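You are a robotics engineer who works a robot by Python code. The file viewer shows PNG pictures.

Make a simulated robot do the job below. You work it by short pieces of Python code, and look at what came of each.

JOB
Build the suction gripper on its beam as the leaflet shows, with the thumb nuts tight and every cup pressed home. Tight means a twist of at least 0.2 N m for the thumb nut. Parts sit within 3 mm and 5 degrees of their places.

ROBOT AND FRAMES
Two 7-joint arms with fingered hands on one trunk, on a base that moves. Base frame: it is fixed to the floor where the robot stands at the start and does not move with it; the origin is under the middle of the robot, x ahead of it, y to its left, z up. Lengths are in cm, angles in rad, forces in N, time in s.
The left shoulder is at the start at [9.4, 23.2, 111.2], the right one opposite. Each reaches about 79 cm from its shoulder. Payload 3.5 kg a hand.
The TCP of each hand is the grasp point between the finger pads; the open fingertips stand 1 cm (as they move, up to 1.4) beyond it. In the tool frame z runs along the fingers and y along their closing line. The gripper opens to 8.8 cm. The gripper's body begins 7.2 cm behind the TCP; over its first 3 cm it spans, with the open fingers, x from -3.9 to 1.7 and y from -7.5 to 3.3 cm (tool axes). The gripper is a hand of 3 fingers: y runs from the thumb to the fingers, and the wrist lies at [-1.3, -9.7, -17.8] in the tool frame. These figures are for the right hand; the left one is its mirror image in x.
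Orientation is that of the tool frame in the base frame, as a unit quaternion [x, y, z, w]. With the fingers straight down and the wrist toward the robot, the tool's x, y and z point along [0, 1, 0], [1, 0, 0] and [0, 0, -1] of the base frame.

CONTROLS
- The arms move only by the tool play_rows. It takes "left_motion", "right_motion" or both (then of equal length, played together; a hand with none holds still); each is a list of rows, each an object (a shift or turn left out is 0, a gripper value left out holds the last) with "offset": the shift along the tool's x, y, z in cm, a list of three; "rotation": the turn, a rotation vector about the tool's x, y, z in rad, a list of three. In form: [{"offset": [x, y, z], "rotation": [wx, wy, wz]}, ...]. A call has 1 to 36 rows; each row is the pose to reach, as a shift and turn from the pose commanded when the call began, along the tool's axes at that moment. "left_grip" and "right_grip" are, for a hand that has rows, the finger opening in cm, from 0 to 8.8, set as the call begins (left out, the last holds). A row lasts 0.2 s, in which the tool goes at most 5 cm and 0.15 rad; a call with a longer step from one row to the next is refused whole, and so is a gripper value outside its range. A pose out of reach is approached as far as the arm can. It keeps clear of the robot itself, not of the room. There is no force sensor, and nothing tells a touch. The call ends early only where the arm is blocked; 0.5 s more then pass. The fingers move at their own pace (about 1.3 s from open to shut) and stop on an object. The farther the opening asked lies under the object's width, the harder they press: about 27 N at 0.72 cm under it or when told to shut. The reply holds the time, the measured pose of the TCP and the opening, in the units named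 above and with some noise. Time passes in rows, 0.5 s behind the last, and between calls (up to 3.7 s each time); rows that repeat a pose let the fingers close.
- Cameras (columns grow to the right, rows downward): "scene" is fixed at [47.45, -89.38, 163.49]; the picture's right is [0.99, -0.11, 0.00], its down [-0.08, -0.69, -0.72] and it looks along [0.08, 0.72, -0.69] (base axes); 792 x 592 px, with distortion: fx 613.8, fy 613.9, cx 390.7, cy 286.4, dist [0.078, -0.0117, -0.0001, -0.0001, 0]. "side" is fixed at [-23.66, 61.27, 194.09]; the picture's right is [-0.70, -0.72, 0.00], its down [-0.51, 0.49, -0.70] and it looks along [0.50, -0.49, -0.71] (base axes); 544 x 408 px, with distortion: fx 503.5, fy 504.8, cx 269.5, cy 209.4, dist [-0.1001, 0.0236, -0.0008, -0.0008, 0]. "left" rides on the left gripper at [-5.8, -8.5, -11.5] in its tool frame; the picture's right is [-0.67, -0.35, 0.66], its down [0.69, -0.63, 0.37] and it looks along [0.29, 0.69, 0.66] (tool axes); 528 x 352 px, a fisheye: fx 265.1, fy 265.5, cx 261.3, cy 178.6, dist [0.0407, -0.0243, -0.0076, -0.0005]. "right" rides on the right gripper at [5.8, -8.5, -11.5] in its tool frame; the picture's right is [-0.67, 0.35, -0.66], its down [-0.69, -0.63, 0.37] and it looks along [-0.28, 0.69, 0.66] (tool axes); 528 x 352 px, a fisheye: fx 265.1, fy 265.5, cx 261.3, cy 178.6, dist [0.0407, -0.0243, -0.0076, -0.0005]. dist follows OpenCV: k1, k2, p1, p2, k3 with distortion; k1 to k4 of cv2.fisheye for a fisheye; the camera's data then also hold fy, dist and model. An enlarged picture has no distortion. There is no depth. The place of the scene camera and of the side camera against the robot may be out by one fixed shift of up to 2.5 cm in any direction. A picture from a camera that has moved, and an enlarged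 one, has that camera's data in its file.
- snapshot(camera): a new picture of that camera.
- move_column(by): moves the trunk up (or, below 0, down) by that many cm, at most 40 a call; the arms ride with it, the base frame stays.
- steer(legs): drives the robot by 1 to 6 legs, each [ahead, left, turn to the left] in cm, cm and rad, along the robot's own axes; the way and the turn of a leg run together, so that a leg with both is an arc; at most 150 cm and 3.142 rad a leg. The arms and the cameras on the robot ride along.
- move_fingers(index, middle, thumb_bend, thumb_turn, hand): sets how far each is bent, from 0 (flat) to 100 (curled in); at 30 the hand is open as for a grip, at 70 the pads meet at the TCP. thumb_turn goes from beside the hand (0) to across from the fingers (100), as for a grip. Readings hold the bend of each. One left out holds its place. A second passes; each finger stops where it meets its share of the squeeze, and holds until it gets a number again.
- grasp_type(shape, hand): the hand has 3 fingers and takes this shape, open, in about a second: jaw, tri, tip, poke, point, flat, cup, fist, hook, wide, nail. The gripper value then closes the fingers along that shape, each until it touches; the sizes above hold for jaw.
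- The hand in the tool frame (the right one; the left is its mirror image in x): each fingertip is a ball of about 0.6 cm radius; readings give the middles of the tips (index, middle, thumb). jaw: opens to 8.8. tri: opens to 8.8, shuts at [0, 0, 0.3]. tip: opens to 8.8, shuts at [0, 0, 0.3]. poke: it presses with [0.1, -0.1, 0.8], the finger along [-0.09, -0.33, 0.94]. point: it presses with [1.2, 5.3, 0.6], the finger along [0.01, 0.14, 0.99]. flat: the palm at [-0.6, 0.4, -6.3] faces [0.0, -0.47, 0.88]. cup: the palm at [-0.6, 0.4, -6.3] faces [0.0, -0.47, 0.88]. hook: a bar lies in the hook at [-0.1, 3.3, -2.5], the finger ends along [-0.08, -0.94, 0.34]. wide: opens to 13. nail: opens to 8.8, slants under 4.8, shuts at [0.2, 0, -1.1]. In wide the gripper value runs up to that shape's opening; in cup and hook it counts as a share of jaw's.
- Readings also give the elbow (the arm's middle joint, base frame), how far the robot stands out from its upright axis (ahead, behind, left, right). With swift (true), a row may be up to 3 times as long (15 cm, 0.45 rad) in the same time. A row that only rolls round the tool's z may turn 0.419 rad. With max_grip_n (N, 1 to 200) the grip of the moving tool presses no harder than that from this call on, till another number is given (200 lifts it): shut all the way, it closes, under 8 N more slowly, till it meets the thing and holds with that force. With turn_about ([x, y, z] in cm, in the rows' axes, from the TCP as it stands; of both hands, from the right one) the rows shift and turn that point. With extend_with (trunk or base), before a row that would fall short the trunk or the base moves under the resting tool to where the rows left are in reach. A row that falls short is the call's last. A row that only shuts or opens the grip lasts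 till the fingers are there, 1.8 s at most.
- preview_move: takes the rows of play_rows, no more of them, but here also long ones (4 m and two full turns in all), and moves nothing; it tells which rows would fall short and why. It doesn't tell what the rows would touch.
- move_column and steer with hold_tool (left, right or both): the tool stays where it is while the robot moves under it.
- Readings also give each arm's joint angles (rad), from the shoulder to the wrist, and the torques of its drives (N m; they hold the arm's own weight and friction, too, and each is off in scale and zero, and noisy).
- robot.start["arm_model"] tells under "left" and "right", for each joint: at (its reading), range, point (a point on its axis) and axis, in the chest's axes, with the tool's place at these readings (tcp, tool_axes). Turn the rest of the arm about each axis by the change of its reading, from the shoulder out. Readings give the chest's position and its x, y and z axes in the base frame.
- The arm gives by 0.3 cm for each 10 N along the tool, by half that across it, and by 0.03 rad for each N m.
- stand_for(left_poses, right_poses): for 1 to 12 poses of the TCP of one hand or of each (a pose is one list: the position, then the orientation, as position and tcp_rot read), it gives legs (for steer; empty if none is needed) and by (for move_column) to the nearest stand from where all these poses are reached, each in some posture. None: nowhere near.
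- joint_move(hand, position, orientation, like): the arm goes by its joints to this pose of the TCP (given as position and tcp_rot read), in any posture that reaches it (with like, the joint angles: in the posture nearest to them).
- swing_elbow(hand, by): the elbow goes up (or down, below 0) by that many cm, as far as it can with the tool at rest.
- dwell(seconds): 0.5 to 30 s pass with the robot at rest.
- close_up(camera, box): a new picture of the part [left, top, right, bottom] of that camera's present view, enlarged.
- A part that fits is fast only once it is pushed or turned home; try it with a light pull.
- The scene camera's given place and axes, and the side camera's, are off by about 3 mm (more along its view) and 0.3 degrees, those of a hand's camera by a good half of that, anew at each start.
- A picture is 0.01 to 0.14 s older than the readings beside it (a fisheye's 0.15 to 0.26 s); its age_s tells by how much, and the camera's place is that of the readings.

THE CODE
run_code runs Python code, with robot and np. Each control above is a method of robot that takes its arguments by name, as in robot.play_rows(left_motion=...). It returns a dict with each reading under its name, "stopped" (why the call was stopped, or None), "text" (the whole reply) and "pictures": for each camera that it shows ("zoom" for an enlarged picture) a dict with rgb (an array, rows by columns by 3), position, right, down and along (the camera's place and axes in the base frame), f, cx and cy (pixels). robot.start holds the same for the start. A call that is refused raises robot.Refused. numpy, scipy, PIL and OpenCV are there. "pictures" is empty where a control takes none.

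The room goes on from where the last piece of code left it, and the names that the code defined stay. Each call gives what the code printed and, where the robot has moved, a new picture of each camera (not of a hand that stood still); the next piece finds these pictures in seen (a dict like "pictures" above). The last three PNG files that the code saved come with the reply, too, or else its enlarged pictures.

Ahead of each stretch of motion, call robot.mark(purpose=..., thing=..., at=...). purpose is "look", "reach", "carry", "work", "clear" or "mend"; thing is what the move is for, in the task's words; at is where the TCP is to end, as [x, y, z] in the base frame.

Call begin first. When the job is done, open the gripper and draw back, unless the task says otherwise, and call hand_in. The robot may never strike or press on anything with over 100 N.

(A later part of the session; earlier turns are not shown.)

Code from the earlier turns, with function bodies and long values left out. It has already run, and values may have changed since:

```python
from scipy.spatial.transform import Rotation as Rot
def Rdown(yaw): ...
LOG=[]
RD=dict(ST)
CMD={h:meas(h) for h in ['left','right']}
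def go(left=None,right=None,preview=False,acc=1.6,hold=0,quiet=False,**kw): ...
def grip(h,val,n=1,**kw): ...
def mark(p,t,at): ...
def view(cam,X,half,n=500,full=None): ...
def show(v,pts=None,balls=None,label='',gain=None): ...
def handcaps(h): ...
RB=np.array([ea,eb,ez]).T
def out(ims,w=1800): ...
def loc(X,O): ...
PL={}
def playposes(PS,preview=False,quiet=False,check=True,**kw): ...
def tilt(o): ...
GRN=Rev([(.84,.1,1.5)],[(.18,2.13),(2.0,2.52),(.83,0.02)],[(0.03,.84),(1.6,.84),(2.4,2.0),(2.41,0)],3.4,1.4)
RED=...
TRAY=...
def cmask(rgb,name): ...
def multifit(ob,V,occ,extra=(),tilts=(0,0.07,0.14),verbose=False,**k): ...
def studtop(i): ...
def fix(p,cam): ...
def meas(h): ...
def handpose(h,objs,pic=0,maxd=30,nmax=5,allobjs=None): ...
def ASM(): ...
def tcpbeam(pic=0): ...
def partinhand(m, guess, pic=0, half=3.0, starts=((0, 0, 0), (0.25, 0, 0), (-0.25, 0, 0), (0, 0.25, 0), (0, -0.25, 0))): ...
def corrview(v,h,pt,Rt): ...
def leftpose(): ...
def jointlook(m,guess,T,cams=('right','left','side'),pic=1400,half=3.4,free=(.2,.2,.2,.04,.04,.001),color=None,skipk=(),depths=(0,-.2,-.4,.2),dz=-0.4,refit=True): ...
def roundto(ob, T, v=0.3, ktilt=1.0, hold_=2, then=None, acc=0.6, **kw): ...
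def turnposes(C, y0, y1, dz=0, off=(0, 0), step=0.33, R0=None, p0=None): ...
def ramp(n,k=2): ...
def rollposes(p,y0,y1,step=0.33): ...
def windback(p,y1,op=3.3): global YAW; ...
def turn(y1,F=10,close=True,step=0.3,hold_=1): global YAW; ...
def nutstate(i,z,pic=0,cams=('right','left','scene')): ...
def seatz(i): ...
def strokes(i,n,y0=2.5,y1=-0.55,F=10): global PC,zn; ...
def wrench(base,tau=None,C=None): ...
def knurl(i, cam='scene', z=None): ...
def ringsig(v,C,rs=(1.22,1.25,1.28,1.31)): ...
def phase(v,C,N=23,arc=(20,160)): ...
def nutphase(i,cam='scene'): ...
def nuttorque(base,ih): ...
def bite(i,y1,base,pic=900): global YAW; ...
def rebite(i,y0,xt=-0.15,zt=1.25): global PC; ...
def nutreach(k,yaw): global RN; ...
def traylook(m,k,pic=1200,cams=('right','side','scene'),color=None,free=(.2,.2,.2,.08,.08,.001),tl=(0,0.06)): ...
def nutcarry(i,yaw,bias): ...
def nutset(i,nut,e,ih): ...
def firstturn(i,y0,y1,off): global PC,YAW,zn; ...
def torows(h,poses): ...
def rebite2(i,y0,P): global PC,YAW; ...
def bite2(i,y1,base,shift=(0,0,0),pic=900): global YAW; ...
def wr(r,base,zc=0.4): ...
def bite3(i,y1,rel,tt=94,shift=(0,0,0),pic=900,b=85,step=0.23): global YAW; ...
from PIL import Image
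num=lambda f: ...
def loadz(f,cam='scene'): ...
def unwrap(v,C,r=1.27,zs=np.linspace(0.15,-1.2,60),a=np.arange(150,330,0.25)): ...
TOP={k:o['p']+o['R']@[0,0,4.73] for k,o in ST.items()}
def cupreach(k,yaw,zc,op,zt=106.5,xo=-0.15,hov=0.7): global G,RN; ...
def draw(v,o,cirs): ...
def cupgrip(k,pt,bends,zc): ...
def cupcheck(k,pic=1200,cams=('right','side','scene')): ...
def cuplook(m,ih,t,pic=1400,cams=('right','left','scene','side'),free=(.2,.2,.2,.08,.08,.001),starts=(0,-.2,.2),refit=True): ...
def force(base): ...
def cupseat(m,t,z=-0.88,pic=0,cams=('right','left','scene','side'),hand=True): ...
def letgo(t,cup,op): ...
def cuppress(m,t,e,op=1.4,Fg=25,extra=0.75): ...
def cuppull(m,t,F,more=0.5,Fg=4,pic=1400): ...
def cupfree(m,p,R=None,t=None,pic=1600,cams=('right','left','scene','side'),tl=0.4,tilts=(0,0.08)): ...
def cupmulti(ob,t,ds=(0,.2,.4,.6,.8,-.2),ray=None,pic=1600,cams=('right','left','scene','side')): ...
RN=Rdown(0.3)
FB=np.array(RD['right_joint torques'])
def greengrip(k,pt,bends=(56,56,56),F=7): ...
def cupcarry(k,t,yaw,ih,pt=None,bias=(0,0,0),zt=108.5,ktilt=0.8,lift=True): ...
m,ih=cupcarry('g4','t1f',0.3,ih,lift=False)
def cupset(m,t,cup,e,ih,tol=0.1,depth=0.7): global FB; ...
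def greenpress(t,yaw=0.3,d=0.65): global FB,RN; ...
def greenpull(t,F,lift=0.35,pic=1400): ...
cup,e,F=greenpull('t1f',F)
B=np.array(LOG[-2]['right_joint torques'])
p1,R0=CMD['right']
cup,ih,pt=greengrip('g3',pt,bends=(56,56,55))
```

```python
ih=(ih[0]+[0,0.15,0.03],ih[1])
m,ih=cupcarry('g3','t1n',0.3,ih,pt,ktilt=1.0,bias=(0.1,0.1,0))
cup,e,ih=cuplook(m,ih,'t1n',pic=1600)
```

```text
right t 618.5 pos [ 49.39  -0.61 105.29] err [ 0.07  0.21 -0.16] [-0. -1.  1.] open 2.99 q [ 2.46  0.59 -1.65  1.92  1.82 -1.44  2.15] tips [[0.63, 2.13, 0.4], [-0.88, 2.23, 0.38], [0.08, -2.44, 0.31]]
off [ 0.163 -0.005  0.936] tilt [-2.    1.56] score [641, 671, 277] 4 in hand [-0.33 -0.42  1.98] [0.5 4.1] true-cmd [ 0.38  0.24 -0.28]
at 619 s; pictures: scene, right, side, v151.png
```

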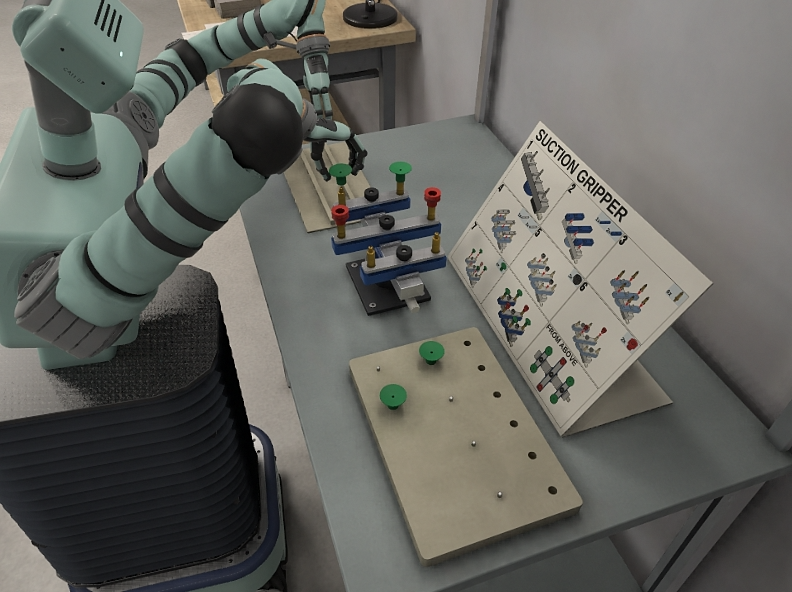

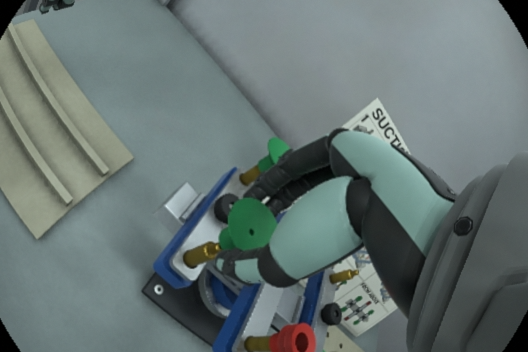

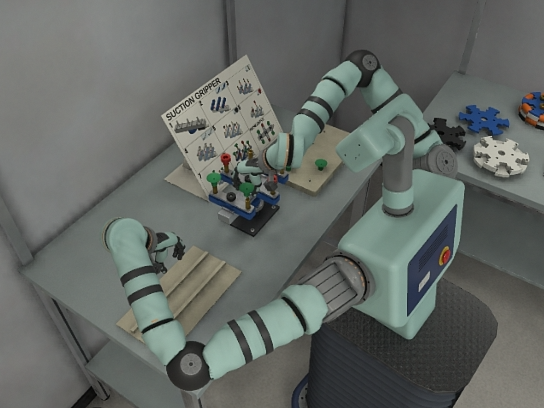

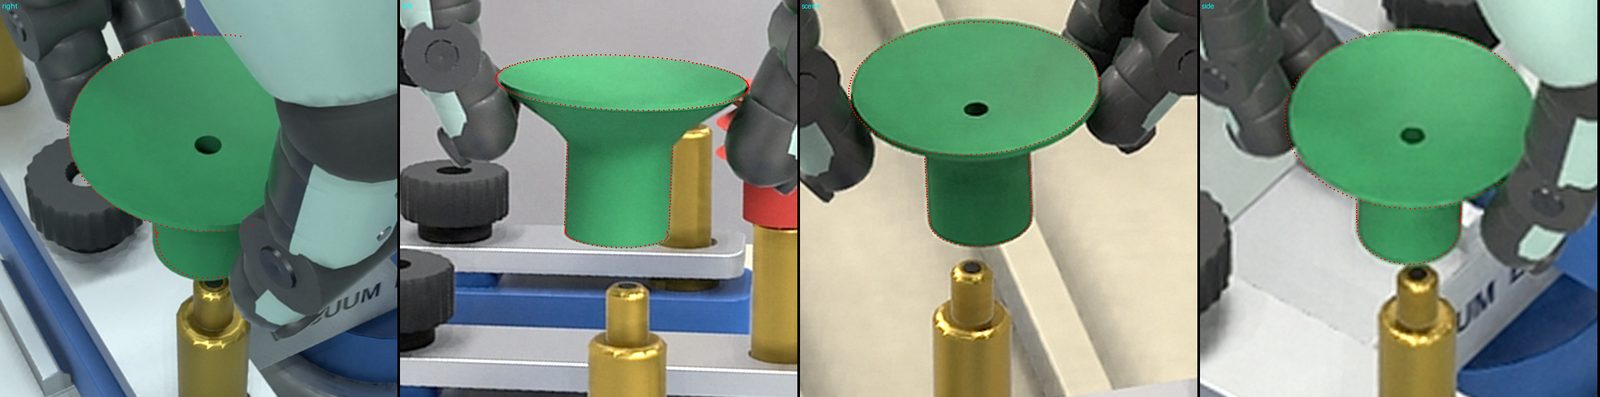

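```python
cup,e,ih=cupset(m,'t1n',cup,e,ih,tol=0.09)
```

```text
off [-0.043 -0.031  0.284] tilt [-0.15 -0.06] score [669, 666] 4 in hand [-0.47 -0.2   2.14] [0.4 4. ] true-cmd [ 0.07  0.27 -0.08]
off [ 0.024 -0.014 -0.572] tilt [-0.41 -0.27] score [702, 701, 673] 4 in hand [-0.39 -0.29  2.05] [0.3 3.6] true-cmd [ 0.23  0.22 -0.11]
force [-0.2  0.1  0.1] [[0.63, 2.13, 0.4], [-0.88, 2.23, 0.38], [0.08, -2.44, 0.31]]
at 621 s; pictures: scene, right, side, v152.png
```

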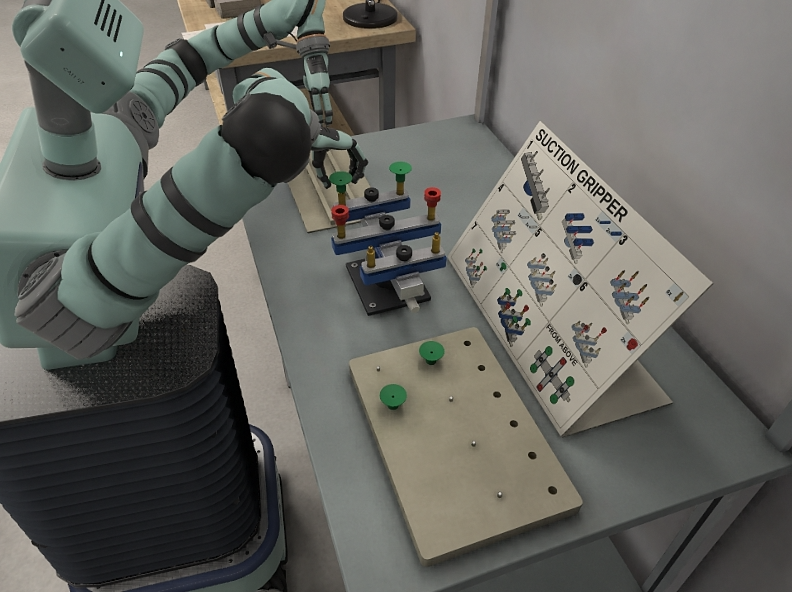

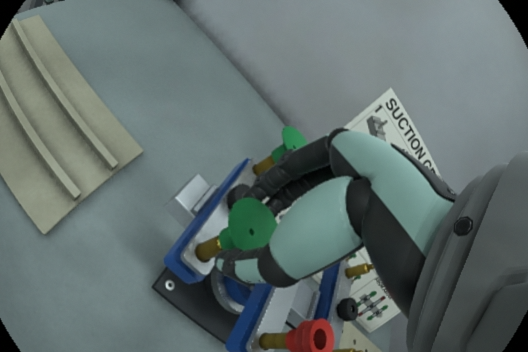

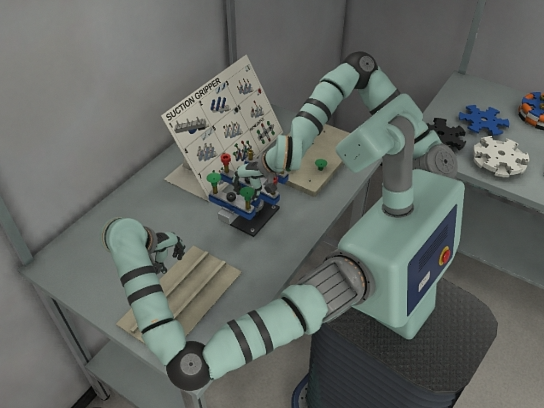

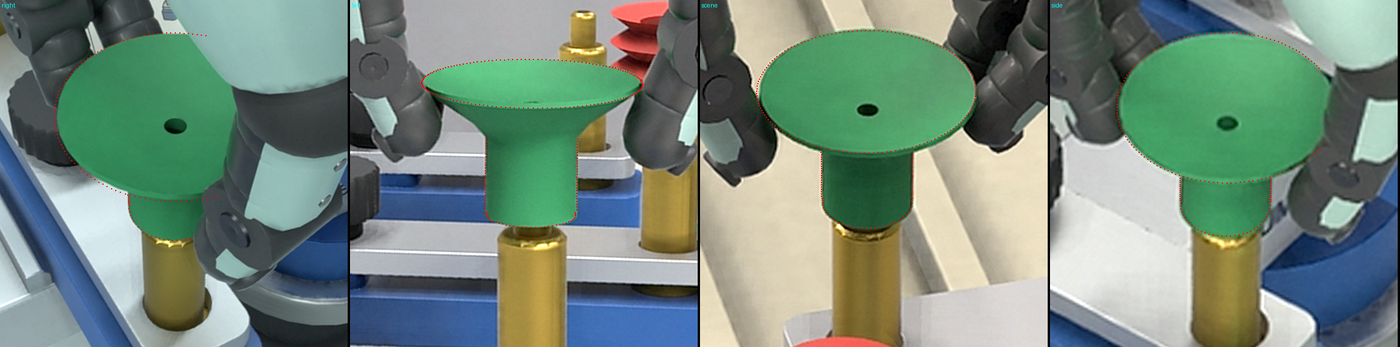

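```python
def greenpress(t,yaw=0.3,d=0.65):
    global FB,RN
    mark('work','green cup',TOP[t]+[0,0,2]);off=tcpbeam()[0]-CMD['right'][0]
    grip('right',5.2,n=4,max_grip_n=10,quiet=True);print(RD['right_opening'],RD['right_fingertips'])
    if RD['right_fingertips'][2][1]>-2.85:grip('right',5.2,quiet=True)
    RN=Rdown(yaw);P=TOP[t]+[0,0,-0.8+3.33]-RN@np.array([-0.15,0,0])-off*[.7,.7,0]
    go(right=[(P+[0,0,0.75],RN,0.8)],acc=0.9,quiet=True);FB=np.array(RD['right_joint torques'])
    cup,e=cupseat(GRN,t);pt,Rt=tcpbeam();ih=Rt.T@(cup['p']-pt)
    if ih[2]<3.62 or e[2]>-0.65:raise RuntimeError('too low')
    p0=CMD['right'][0];p1=p0+RN@(ih-[-0.15,0,3.33])*[.8,.8,1]
    playposes({'right':[(p0+(p1-p0)*f,RN) for f in (0.05,0.2,0.45,0.75,1)]+[(p1-[0,0,d*f],RN) for f in (0.35,0.65,0.9,1)]},right_grip=0.5,max_grip_n=25,quiet=True)
    F=force(FB);print('press',F,RD['right_fingertips']);cup,e=cupseat(GRN,t,pic=1400);return cup,e,F
cup,e,F=greenpress('t1n')
if e[2]<-0.87 and F[2]<-8:cup,e,F=greenpull('t1n',F,lift=0.55)
```

```text
5.33 [[0.68, 3.26, 0.35], [-0.86, 3.05, 0.41], [0.04, -3.22, 0.31]]
   cup [ 0.004 -0.033 -0.771] tilt [0.17 1.28] [699, 700, 699] 4 in hand [-0.11 -0.1   3.72] true-cmd [ 0.29  0.12 -0.33]
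press [ -0.6  -1.4 -10.5] [[0.52, 0.83, 0.36], [-0.92, 0.81, 0.25], [0.0, -0.88, 0.25]]
   cup [-0.002 -0.008 -0.899] tilt [-0.09 -0.47] [600, 597, 255] 4 in hand [-0.46 -0.    3.61] true-cmd [0.16 0.41 0.47]
   cup [ 0.007 -0.031 -0.893] tilt [-0.09  1.21] [729, 723, 363] 4 in hand [-0.17  0.06  2.64] true-cmd [0.05 0.23 0.01]
pull [-0.6 -1.2 -1.2] [[0.52, 2.09, 0.34], [-0.9, 2.08, 0.28], [-0.01, -1.98, 0.17]] 3.21
   cup [ 0.004 -0.013 -0.882] tilt [-0.17 -0.41] [550, 593, 247] 4 in hand [-0.07 -0.03  3.23] true-cmd [ 0.13  0.17 -0.01]
at 632 s; pictures: scene, right, side, v153.png, v154.png
```

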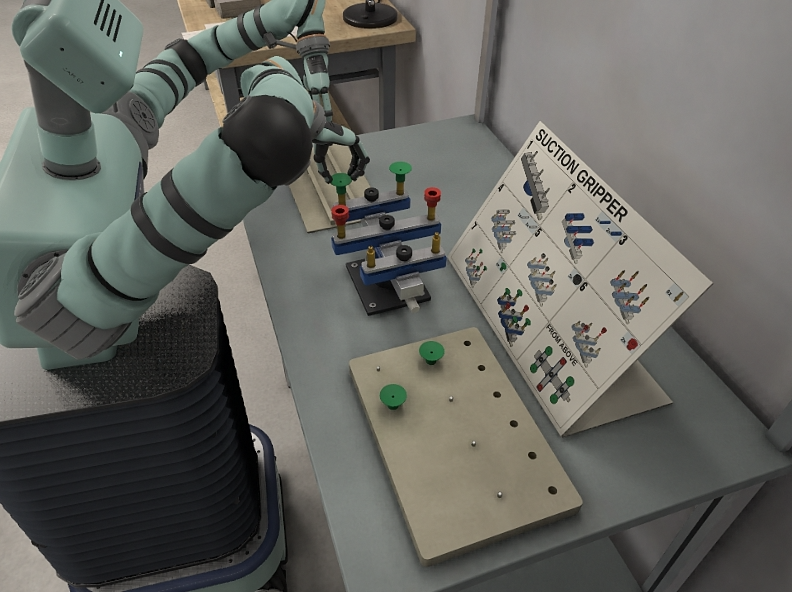

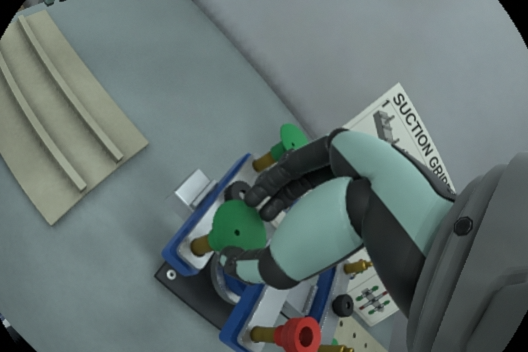

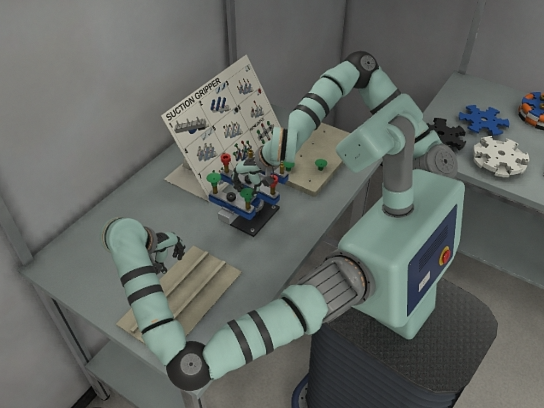

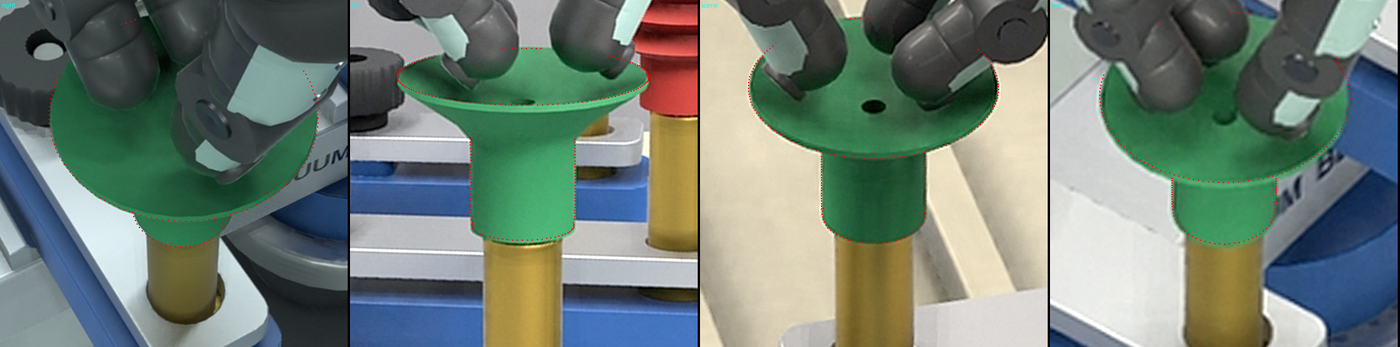

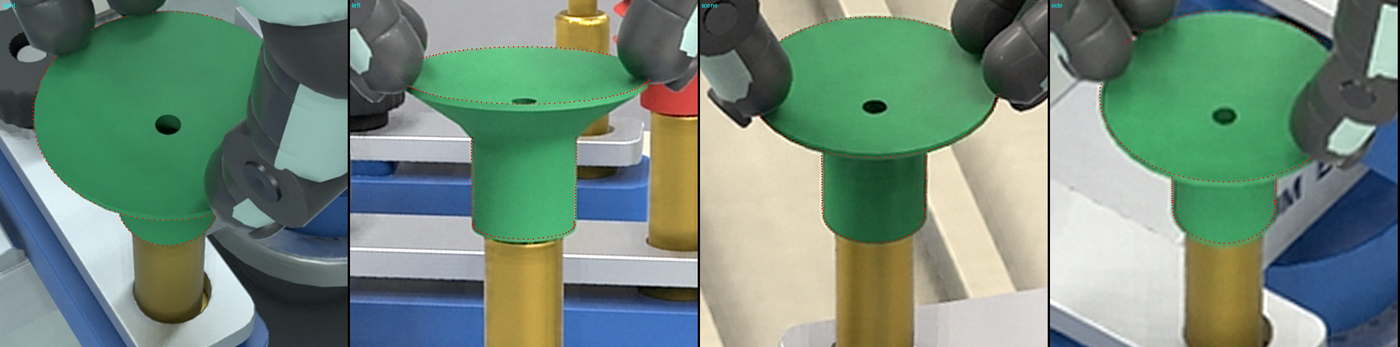

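```python
PL['ct1n']=dict(cup,free=None)
pt=cupreach('g1',0.45,2.36,5.2,zt=107.5)
cup,ih,pt=greengrip('g1',pt,bends=(56,56,55))
```

```text
right t 636.2 pos [ 61.4  -28.66  90.79] err [ 0.03  0.2  -0.01] [-6. -1. -1.] open 5.19 q [ 1.76  1.38 -1.63  2.07  1.38 -0.94  1.22] tips [[0.47, 3.19, 0.28], [-0.93, 3.22, 0.27], [-0.01, -3.27, 0.31]]
right/Rev:131/134
  cam right nuis [ 0.051 -0.038 -0.1  ] [-0.4  2.9  0. ]
cup in hand [-0.246 -0.126  3.255] true-cmd [ 0.077  0.16  -0.106] meas-cmd [ 0.026  0.198 -0.006]
before closing [-0.19 -0.08  2.75] meas [-0.16 -0.02  2.74]
[54.0, 55.0, 55.0, 100.0] [[0.61, 2.34, 0.34], [-0.88, 2.23, 0.44], [0.09, -2.47, 0.28]] [9.66, 3.16, 4.68, -1.05, -0.15, 0.12, 0.02]
Traceback (most recent call last):
  File "code163", line 8, in greengrip
    return cupcheck(k,pic=1500)
  File "code142", line 8, in cupcheck
    o0=TRAY[k];m=o0['m'];pt,Rt=handpose('right',[o for o in SCN() if o is not o0],maxd=40)
                               ~~~~~~~~^^^^^^^^^^^^^^^^^^^^^^^^^^^^^^^^^^^^^^^^^^^^^^^^^^^
  File "code79", line 18, in handpose
    vs,nu=efit([dict(o,free=None) for o in (allobjs or [t[2] for t in c[:nmax]])],V,occ,ranges=(.3,.3,.2,.12,.08,.06),campr=(.2,.003),verbose=bool(pic))
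          ~~~~^^^^^^^^^^^^^^^^^^^^^^^^^^^^^^^^^^^^^^^^^^^^^^^^^^^^^^^^^^^^^^^^^^^^^^^^^^^^^^^^^^^^^^^^^^^^^^^^^^^^^^^^^^^^^^^^^^^^^^^^^^^^^^^^^^^^^^^^^^
  File "code26", line 33, in efit
    M=[m for m in M if len(m[2])];sig=max(rg/5,0.015);w=np.concatenate([m[5] for m in M])
                                                        ~~~~~~~~~~~~~~^^^^^^^^^^^^^^^^^^^
ValueError: need at least one array to concatenate
at 638 s; pictures: scene, right, side, v155.png
```

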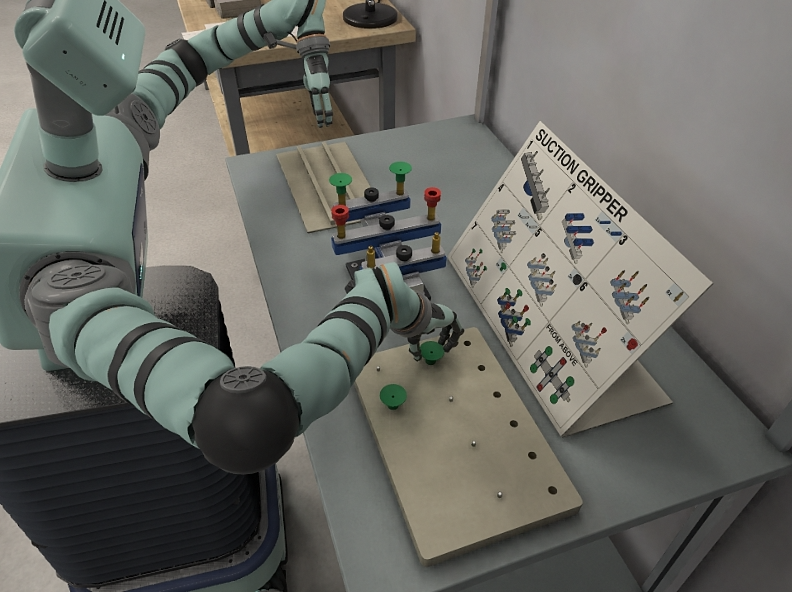

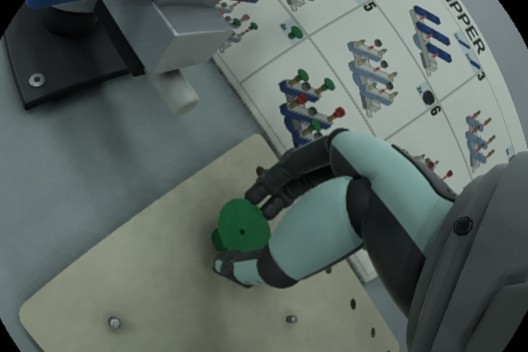

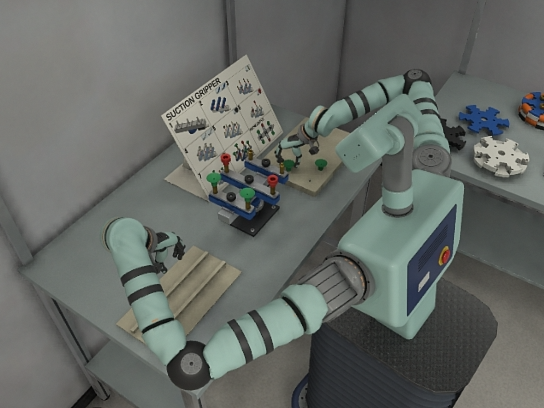

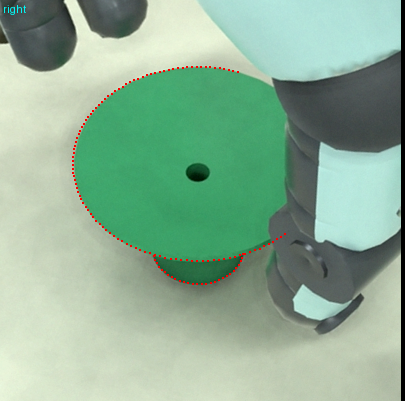

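```python
def cupcheck(k,pic=1200,cams=('side','scene')):
    o0=TRAY[k];m=o0['m'];pt,Rt=meas('right')
    ob={'m':m,'p':o0['p'].copy(),'R':RB.copy(),'free':[.1,.1,.1,.06,.06,.001]};V=[]
    for c in cams:
        v=view(c,ob['p']+m.c,3.4,600)
        if cmask(v['rgb'][150:450,150:450],'red' if m is RED else 'green').mean()>0.1:V.append(v)
    occ=handcaps('right');occ[:,3]*=0.8
    ob,vs,nu=multifit(ob,V,occ,tilts=(0,0.06),campr=(.02,.0003),thr=0.14)
    ih=(Rt.T@(ob['p']-pt),Rt.T@ob['R']);pl,Rl,o=partinhand(m,ih,half=3.2);cam=np.array([5.8,-8.5,-11.5]);r_=pl-cam;pl=cam+r_*(ih[0][2]-cam[2])/r_[2]
    if pic:out([show(v,v['pts']) for v in vs]+[Image.fromarray(view('right',ob['p']+m.c,3.4,600)['rgb'])],pic)
    print(k,loc(ob['p'],o0['p']),tilt(ob),'in hand',ih[0].round(2),pl.round(2),np.degrees(ih[1][:2,2]).round(1),np.degrees(Rl[:2,2]).round(1),'meas-cmd',(pt-CMD['right'][0]).round(2),'score',round(ob['score']));return ob,(pl,ih[1]),pt
cup,ih,pt=cupcheck('g1',pic=1500)
```

```text
g1 [-0.084 -0.039  0.042] [2.35 1.79] in hand [-0.17 -0.17  2.72] [-0.18 -0.09  2.72] [0.9 2.8] [-0.8  2.2] meas-cmd [0.06 0.05 0.1 ] score 340
at 638 s; pictures: v156.png
```

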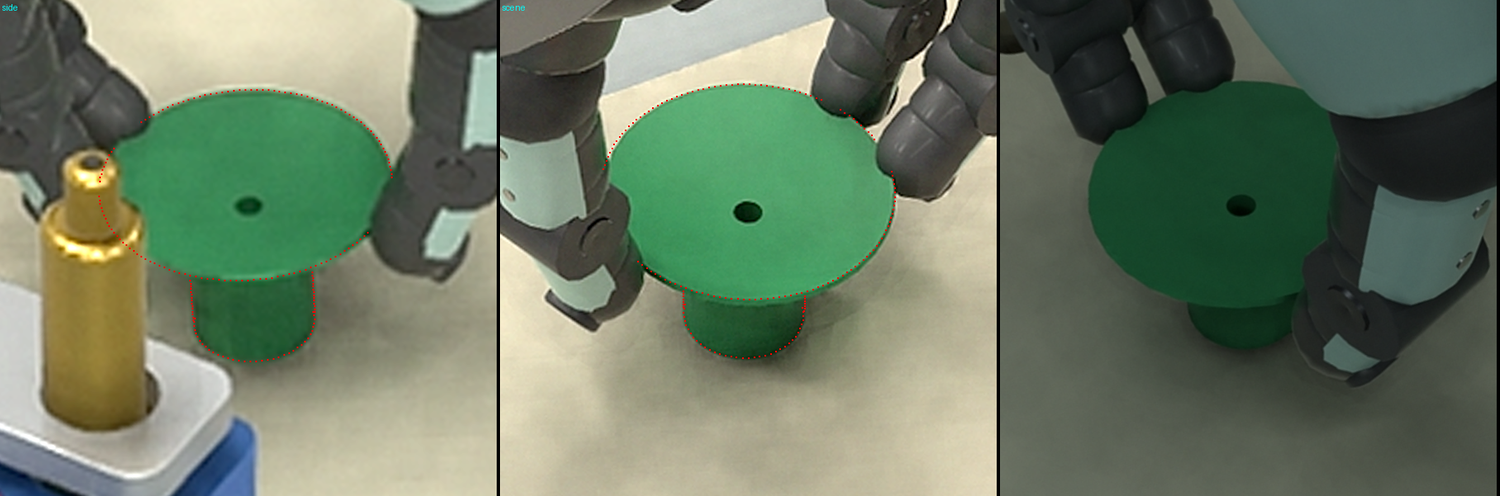

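```python
ih=(ih[0]+[0,0,-0.1],Rot.from_rotvec([0.03,0,0]).as_matrix()@ih[1]);print(np.degrees(ih[1][:2,2]))
m,ih=cupcarry('g1','t3f',0.3,ih,pt,ktilt=1.0,zt=107.3)
cup,e,ih=cuplook(m,ih,'t3f',pic=1600)
```

```text
[0.871 4.49 ]
right t 641.3 pos [ 63.71 -15.12 105.58] err [0.01 0.02 0.04] [-1. -4. -0.] open 3.24 q [ 2.15  1.03 -1.59  1.83  1.71 -1.29  1.56] tips [[0.51, 1.98, 0.24], [-1.01, 2.01, 0.27], [0.11, -2.7, 0.27]]
off [-0.14  -0.014  0.486] tilt [-6.73 -0.17] score [579, 585, 579] 4 in hand [-0.05 -0.3   2.76] [ 1.2 -1.9] true-cmd [ 0.12 -0.09 -0.05]
at 641 s; pictures: scene, right, side, v157.png
```

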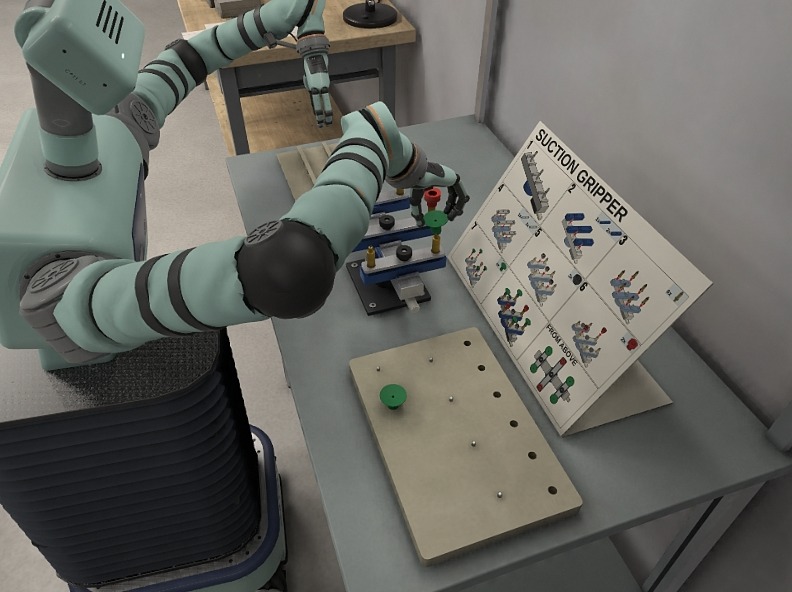

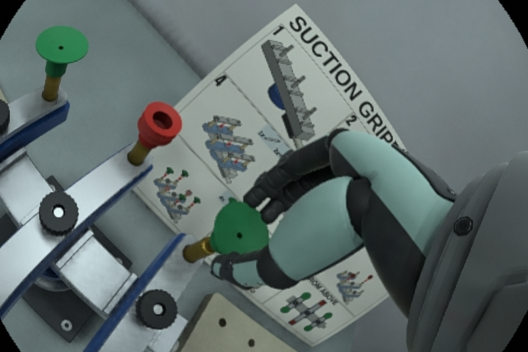

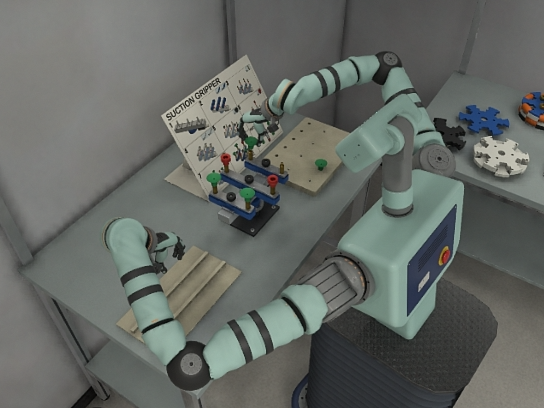

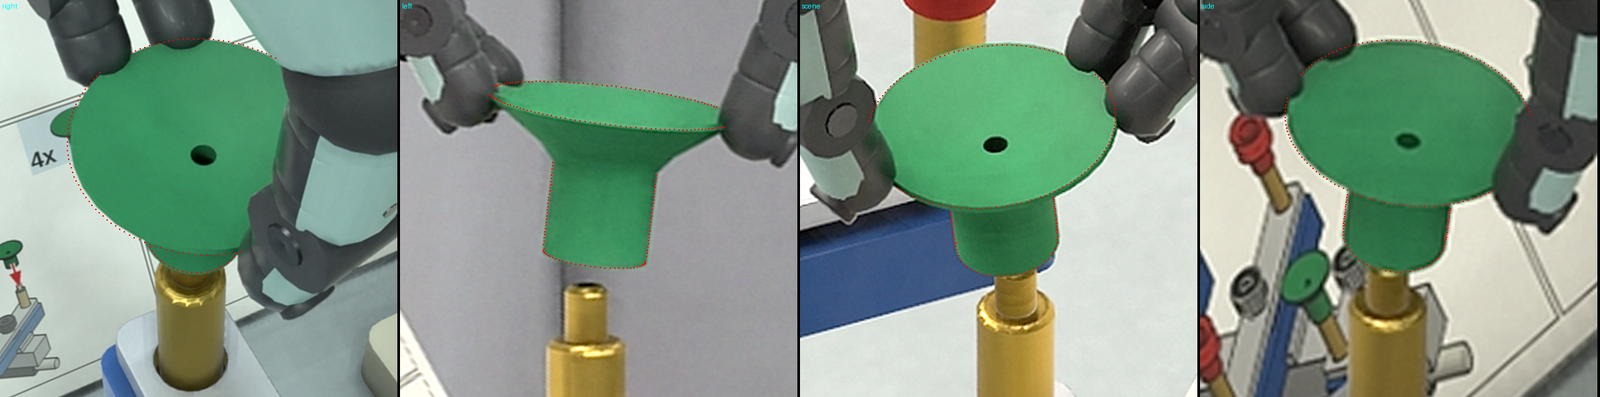

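```python
cup,e,ih=cupset(m,'t3f',cup,e,ih,tol=0.09)
```

```text
off [-0.041  0.034  0.208] tilt [-0.55 -0.04] score [565, 563] 4 in hand [-0.38 -0.22  2.92] [ 1.2 -2.1] true-cmd [-0.09  0.23  0.09]
off [ 0.018  0.002 -0.652] tilt [-0.31 -0.52] score [593, 583, 550] 4 in hand [-0.15 -0.06  2.76] [ 1.  -2.2] true-cmd [-0.14 -0.05 -0.09]
force [-0.9 -0.6  0.8] [[0.51, 1.98, 0.24], [-1.01, 2.01, 0.27], [0.11, -2.7, 0.27]]
at 644 s; pictures: scene, right, side, v158.png
```

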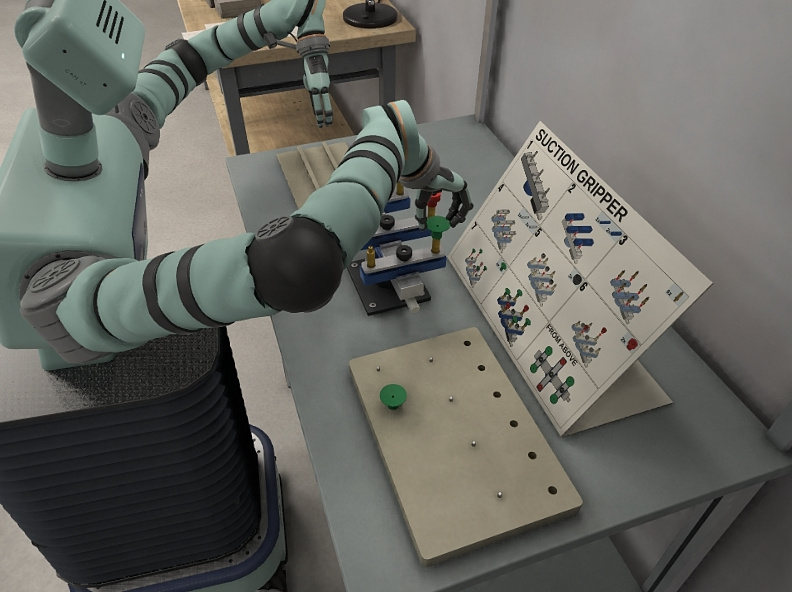

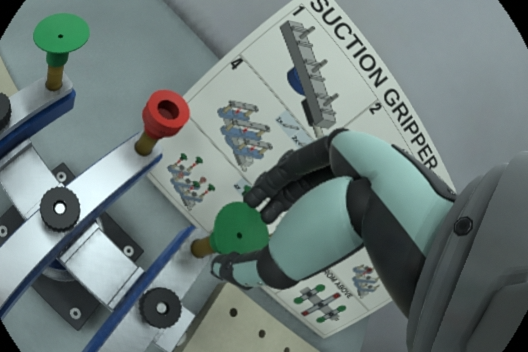

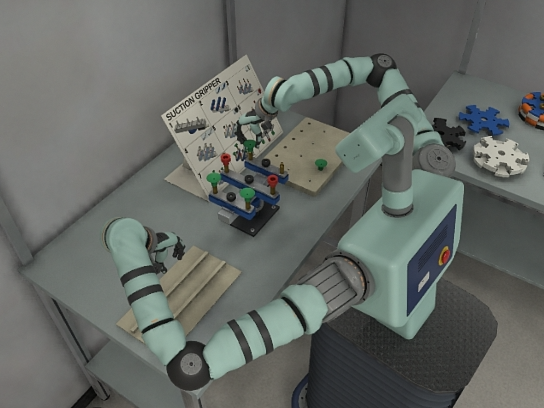

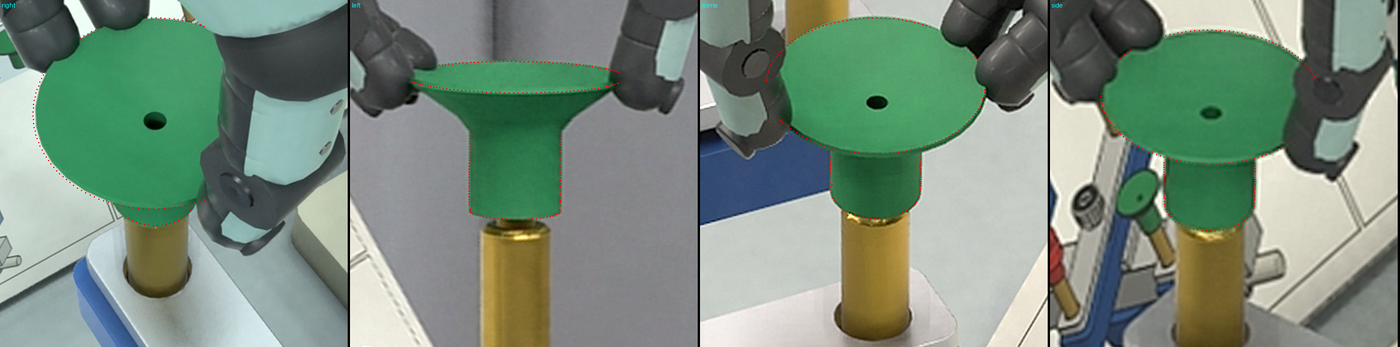

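```python
cup,e,F=greenpress('t3f')
if e[2]<-0.87 and F[2]<-8:cup,e,F=greenpull('t3f',F,lift=0.55)
```

```text
5.38 [[0.52, 3.09, 0.29], [-0.95, 3.05, 0.28], [-0.08, -3.3, 0.29]]
   cup [-0.003 -0.016 -0.759] tilt [-0.04  0.78] [738, 737, 753] 4 in hand [-0.26 -0.07  4.06] true-cmd [-0.05  0.05  0.03]
press [  1.1   0.2 -15.1] [[0.5, 0.74, 0.27], [-0.89, 0.88, 0.34], [-0.02, -0.76, 0.2]]
   cup [-0.01   0.012 -0.91 ] tilt [-0.34 -0.19] [598, 596, 251] 4 in hand [-0.41 -0.    3.35] true-cmd [-0.17  0.29  0.55]
   cup [-0.002 -0.021 -0.89 ] tilt [-0.22  1.25] [735, 709, 281] 4 in hand [-0.06 -0.13  2.89] true-cmd [0.05 0.09 0.22]
pull [-0.9 -0.7 -1. ] [[0.45, 2.19, 0.4], [-0.92, 2.09, 0.35], [-0.03, -2.42, 0.35]] 3.17
   cup [-0.007 -0.023 -0.889] tilt [-0.25  1.2 ] [574, 574, 200] 4 in hand [-0.15 -0.02  3.03] true-cmd [ 0.    0.12 -0.03]
at 656 s; pictures: scene, side, v159.png, v160.png
```

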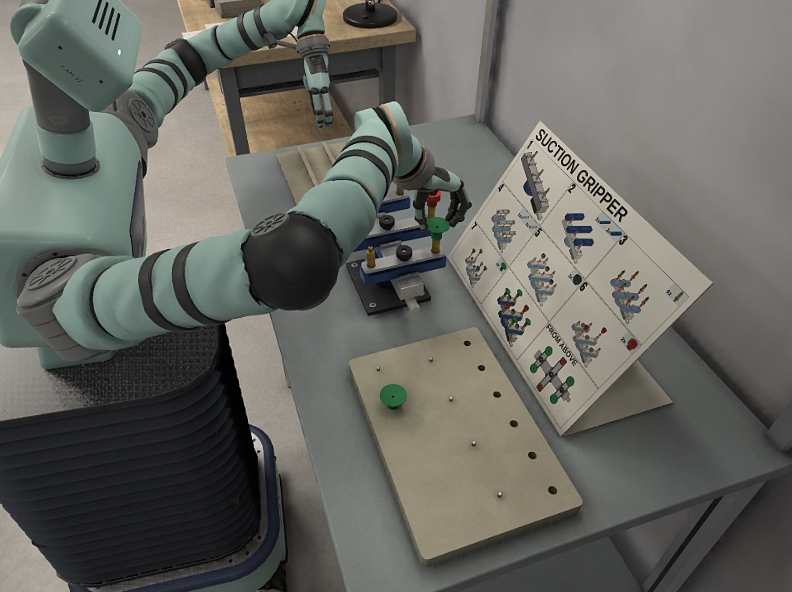

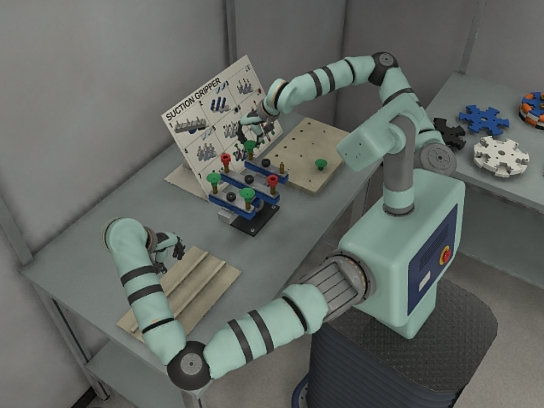

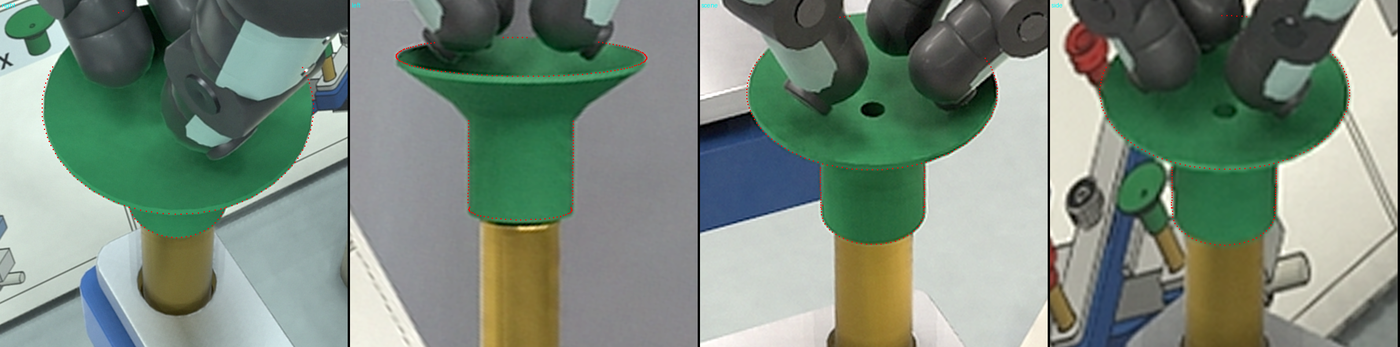

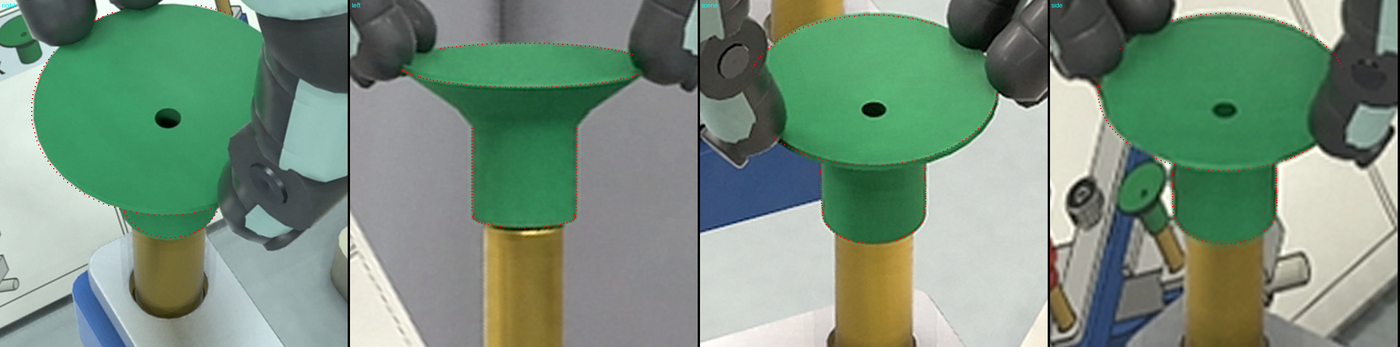

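```python
PL['ct3f']=dict(cup,free=None)
pt=cupreach('g2',0.45,2.28,5.2,zt=107.5)
cup,ih,pt=greengrip('g2',pt,bends=(56,56,56))
```

```text
right t 660.1 pos [ 54.51 -36.4   90.76] err [0.09 0.19 0.04] [-3. -1.  4.] open 5.43 q [ 1.81  1.74 -1.78  2.33  1.34 -0.82  1.08] tips [[0.45, 3.26, 0.3], [-0.85, 3.2, 0.25], [0.02, -3.3, 0.27]]
right/Rev:130/131
  cam right nuis [ 0.104  0.032 -0.023] [-0.6  2.1  0. ]
cup in hand [-0.256 -0.26   3.302] true-cmd [0.192 0.22  0.02 ] meas-cmd [0.087 0.189 0.044]
before closing [-0.08  0.18  2.77] meas [-0.08  0.28  2.63]
[55.0, 55.0, 56.0, 100.0] [[0.62, 2.12, 0.45], [-0.86, 2.23, 0.29], [0.07, -2.51, 0.25]] [7.24, 1.71, 4.62, -0.87, -0.24, 0.2, 0.08]
g2 [0.107 0.003 0.176] [-5.19 -3.11] in hand [-0.09  0.39  2.46] [-0.05  0.43  2.46] [-2.  -5.8] [-3.6 -7.1] meas-cmd [-0.22 -0.19  0.05] score 350
at 662 s; pictures: scene, right, side, v161.png, v162.png
```

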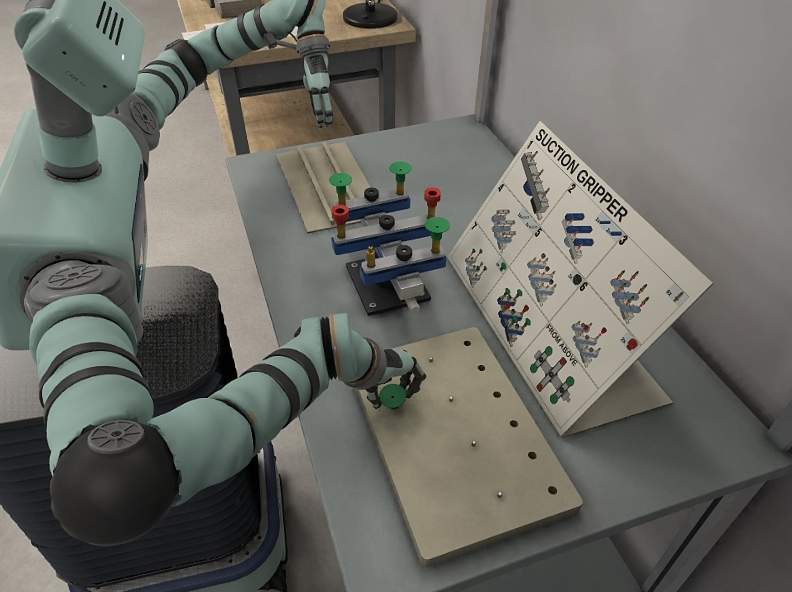

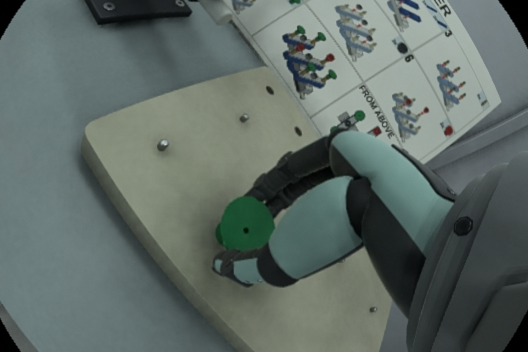

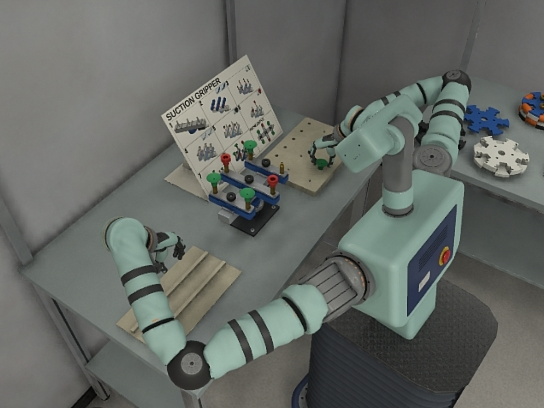

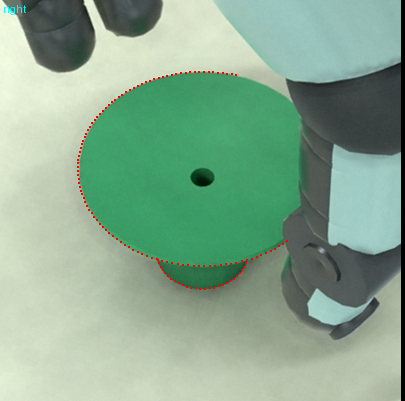

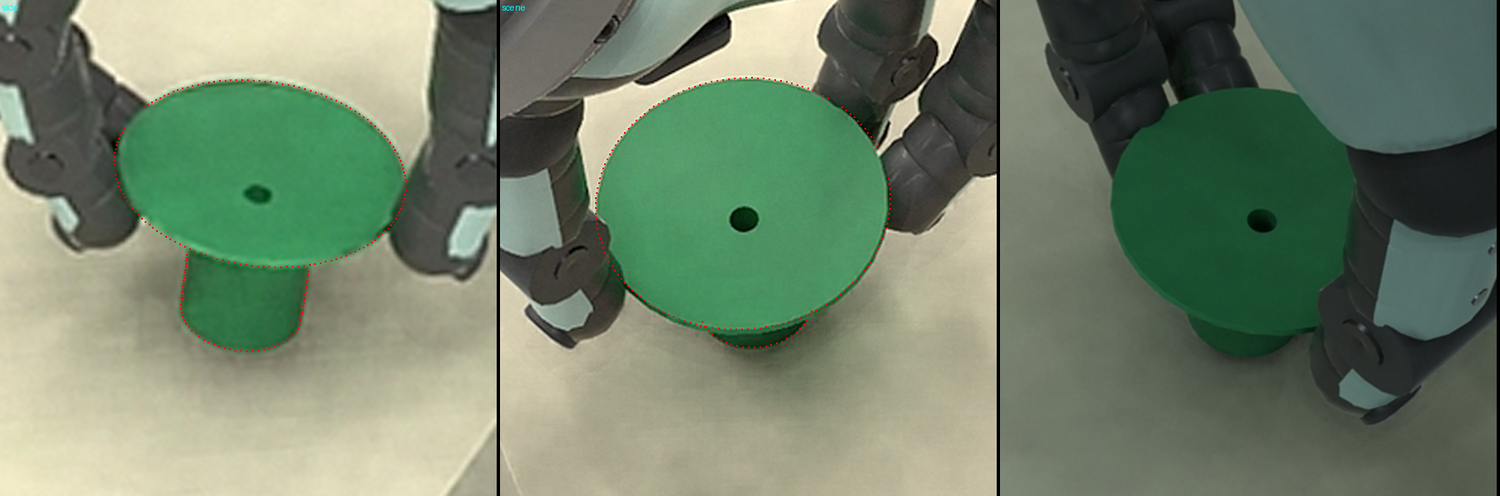

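```python
p0,R0=CMD['right'];mark('carry','green cup',TOP['t3n']+[0,0,1.8])
go(right=[(p0+[0,0,1.2],R0,0.7)],acc=0.8,quiet=True);print(RD['right_fingertips'])
pl,Rl,o=partinhand(GRN,ih,half=3.2);print(pl,np.degrees(Rl[:2,2]),o['score'])
out([Image.fromarray(np.clip(view(c,p0+[0,0,0.3],3.5,600)['rgb']*1.6,0,255).astype(np.uint8)) for c in ('side','scene','right')],1700)
```

```text
[[0.45, 2.27, 0.32], [-0.79, 2.11, 0.47], [-0.02, -2.3, 0.1]]
[-0.392  0.379  2.307] [ 4.209 -6.191] 102.3789742128412
at 664 s; pictures: scene, right, side, v163.png
```

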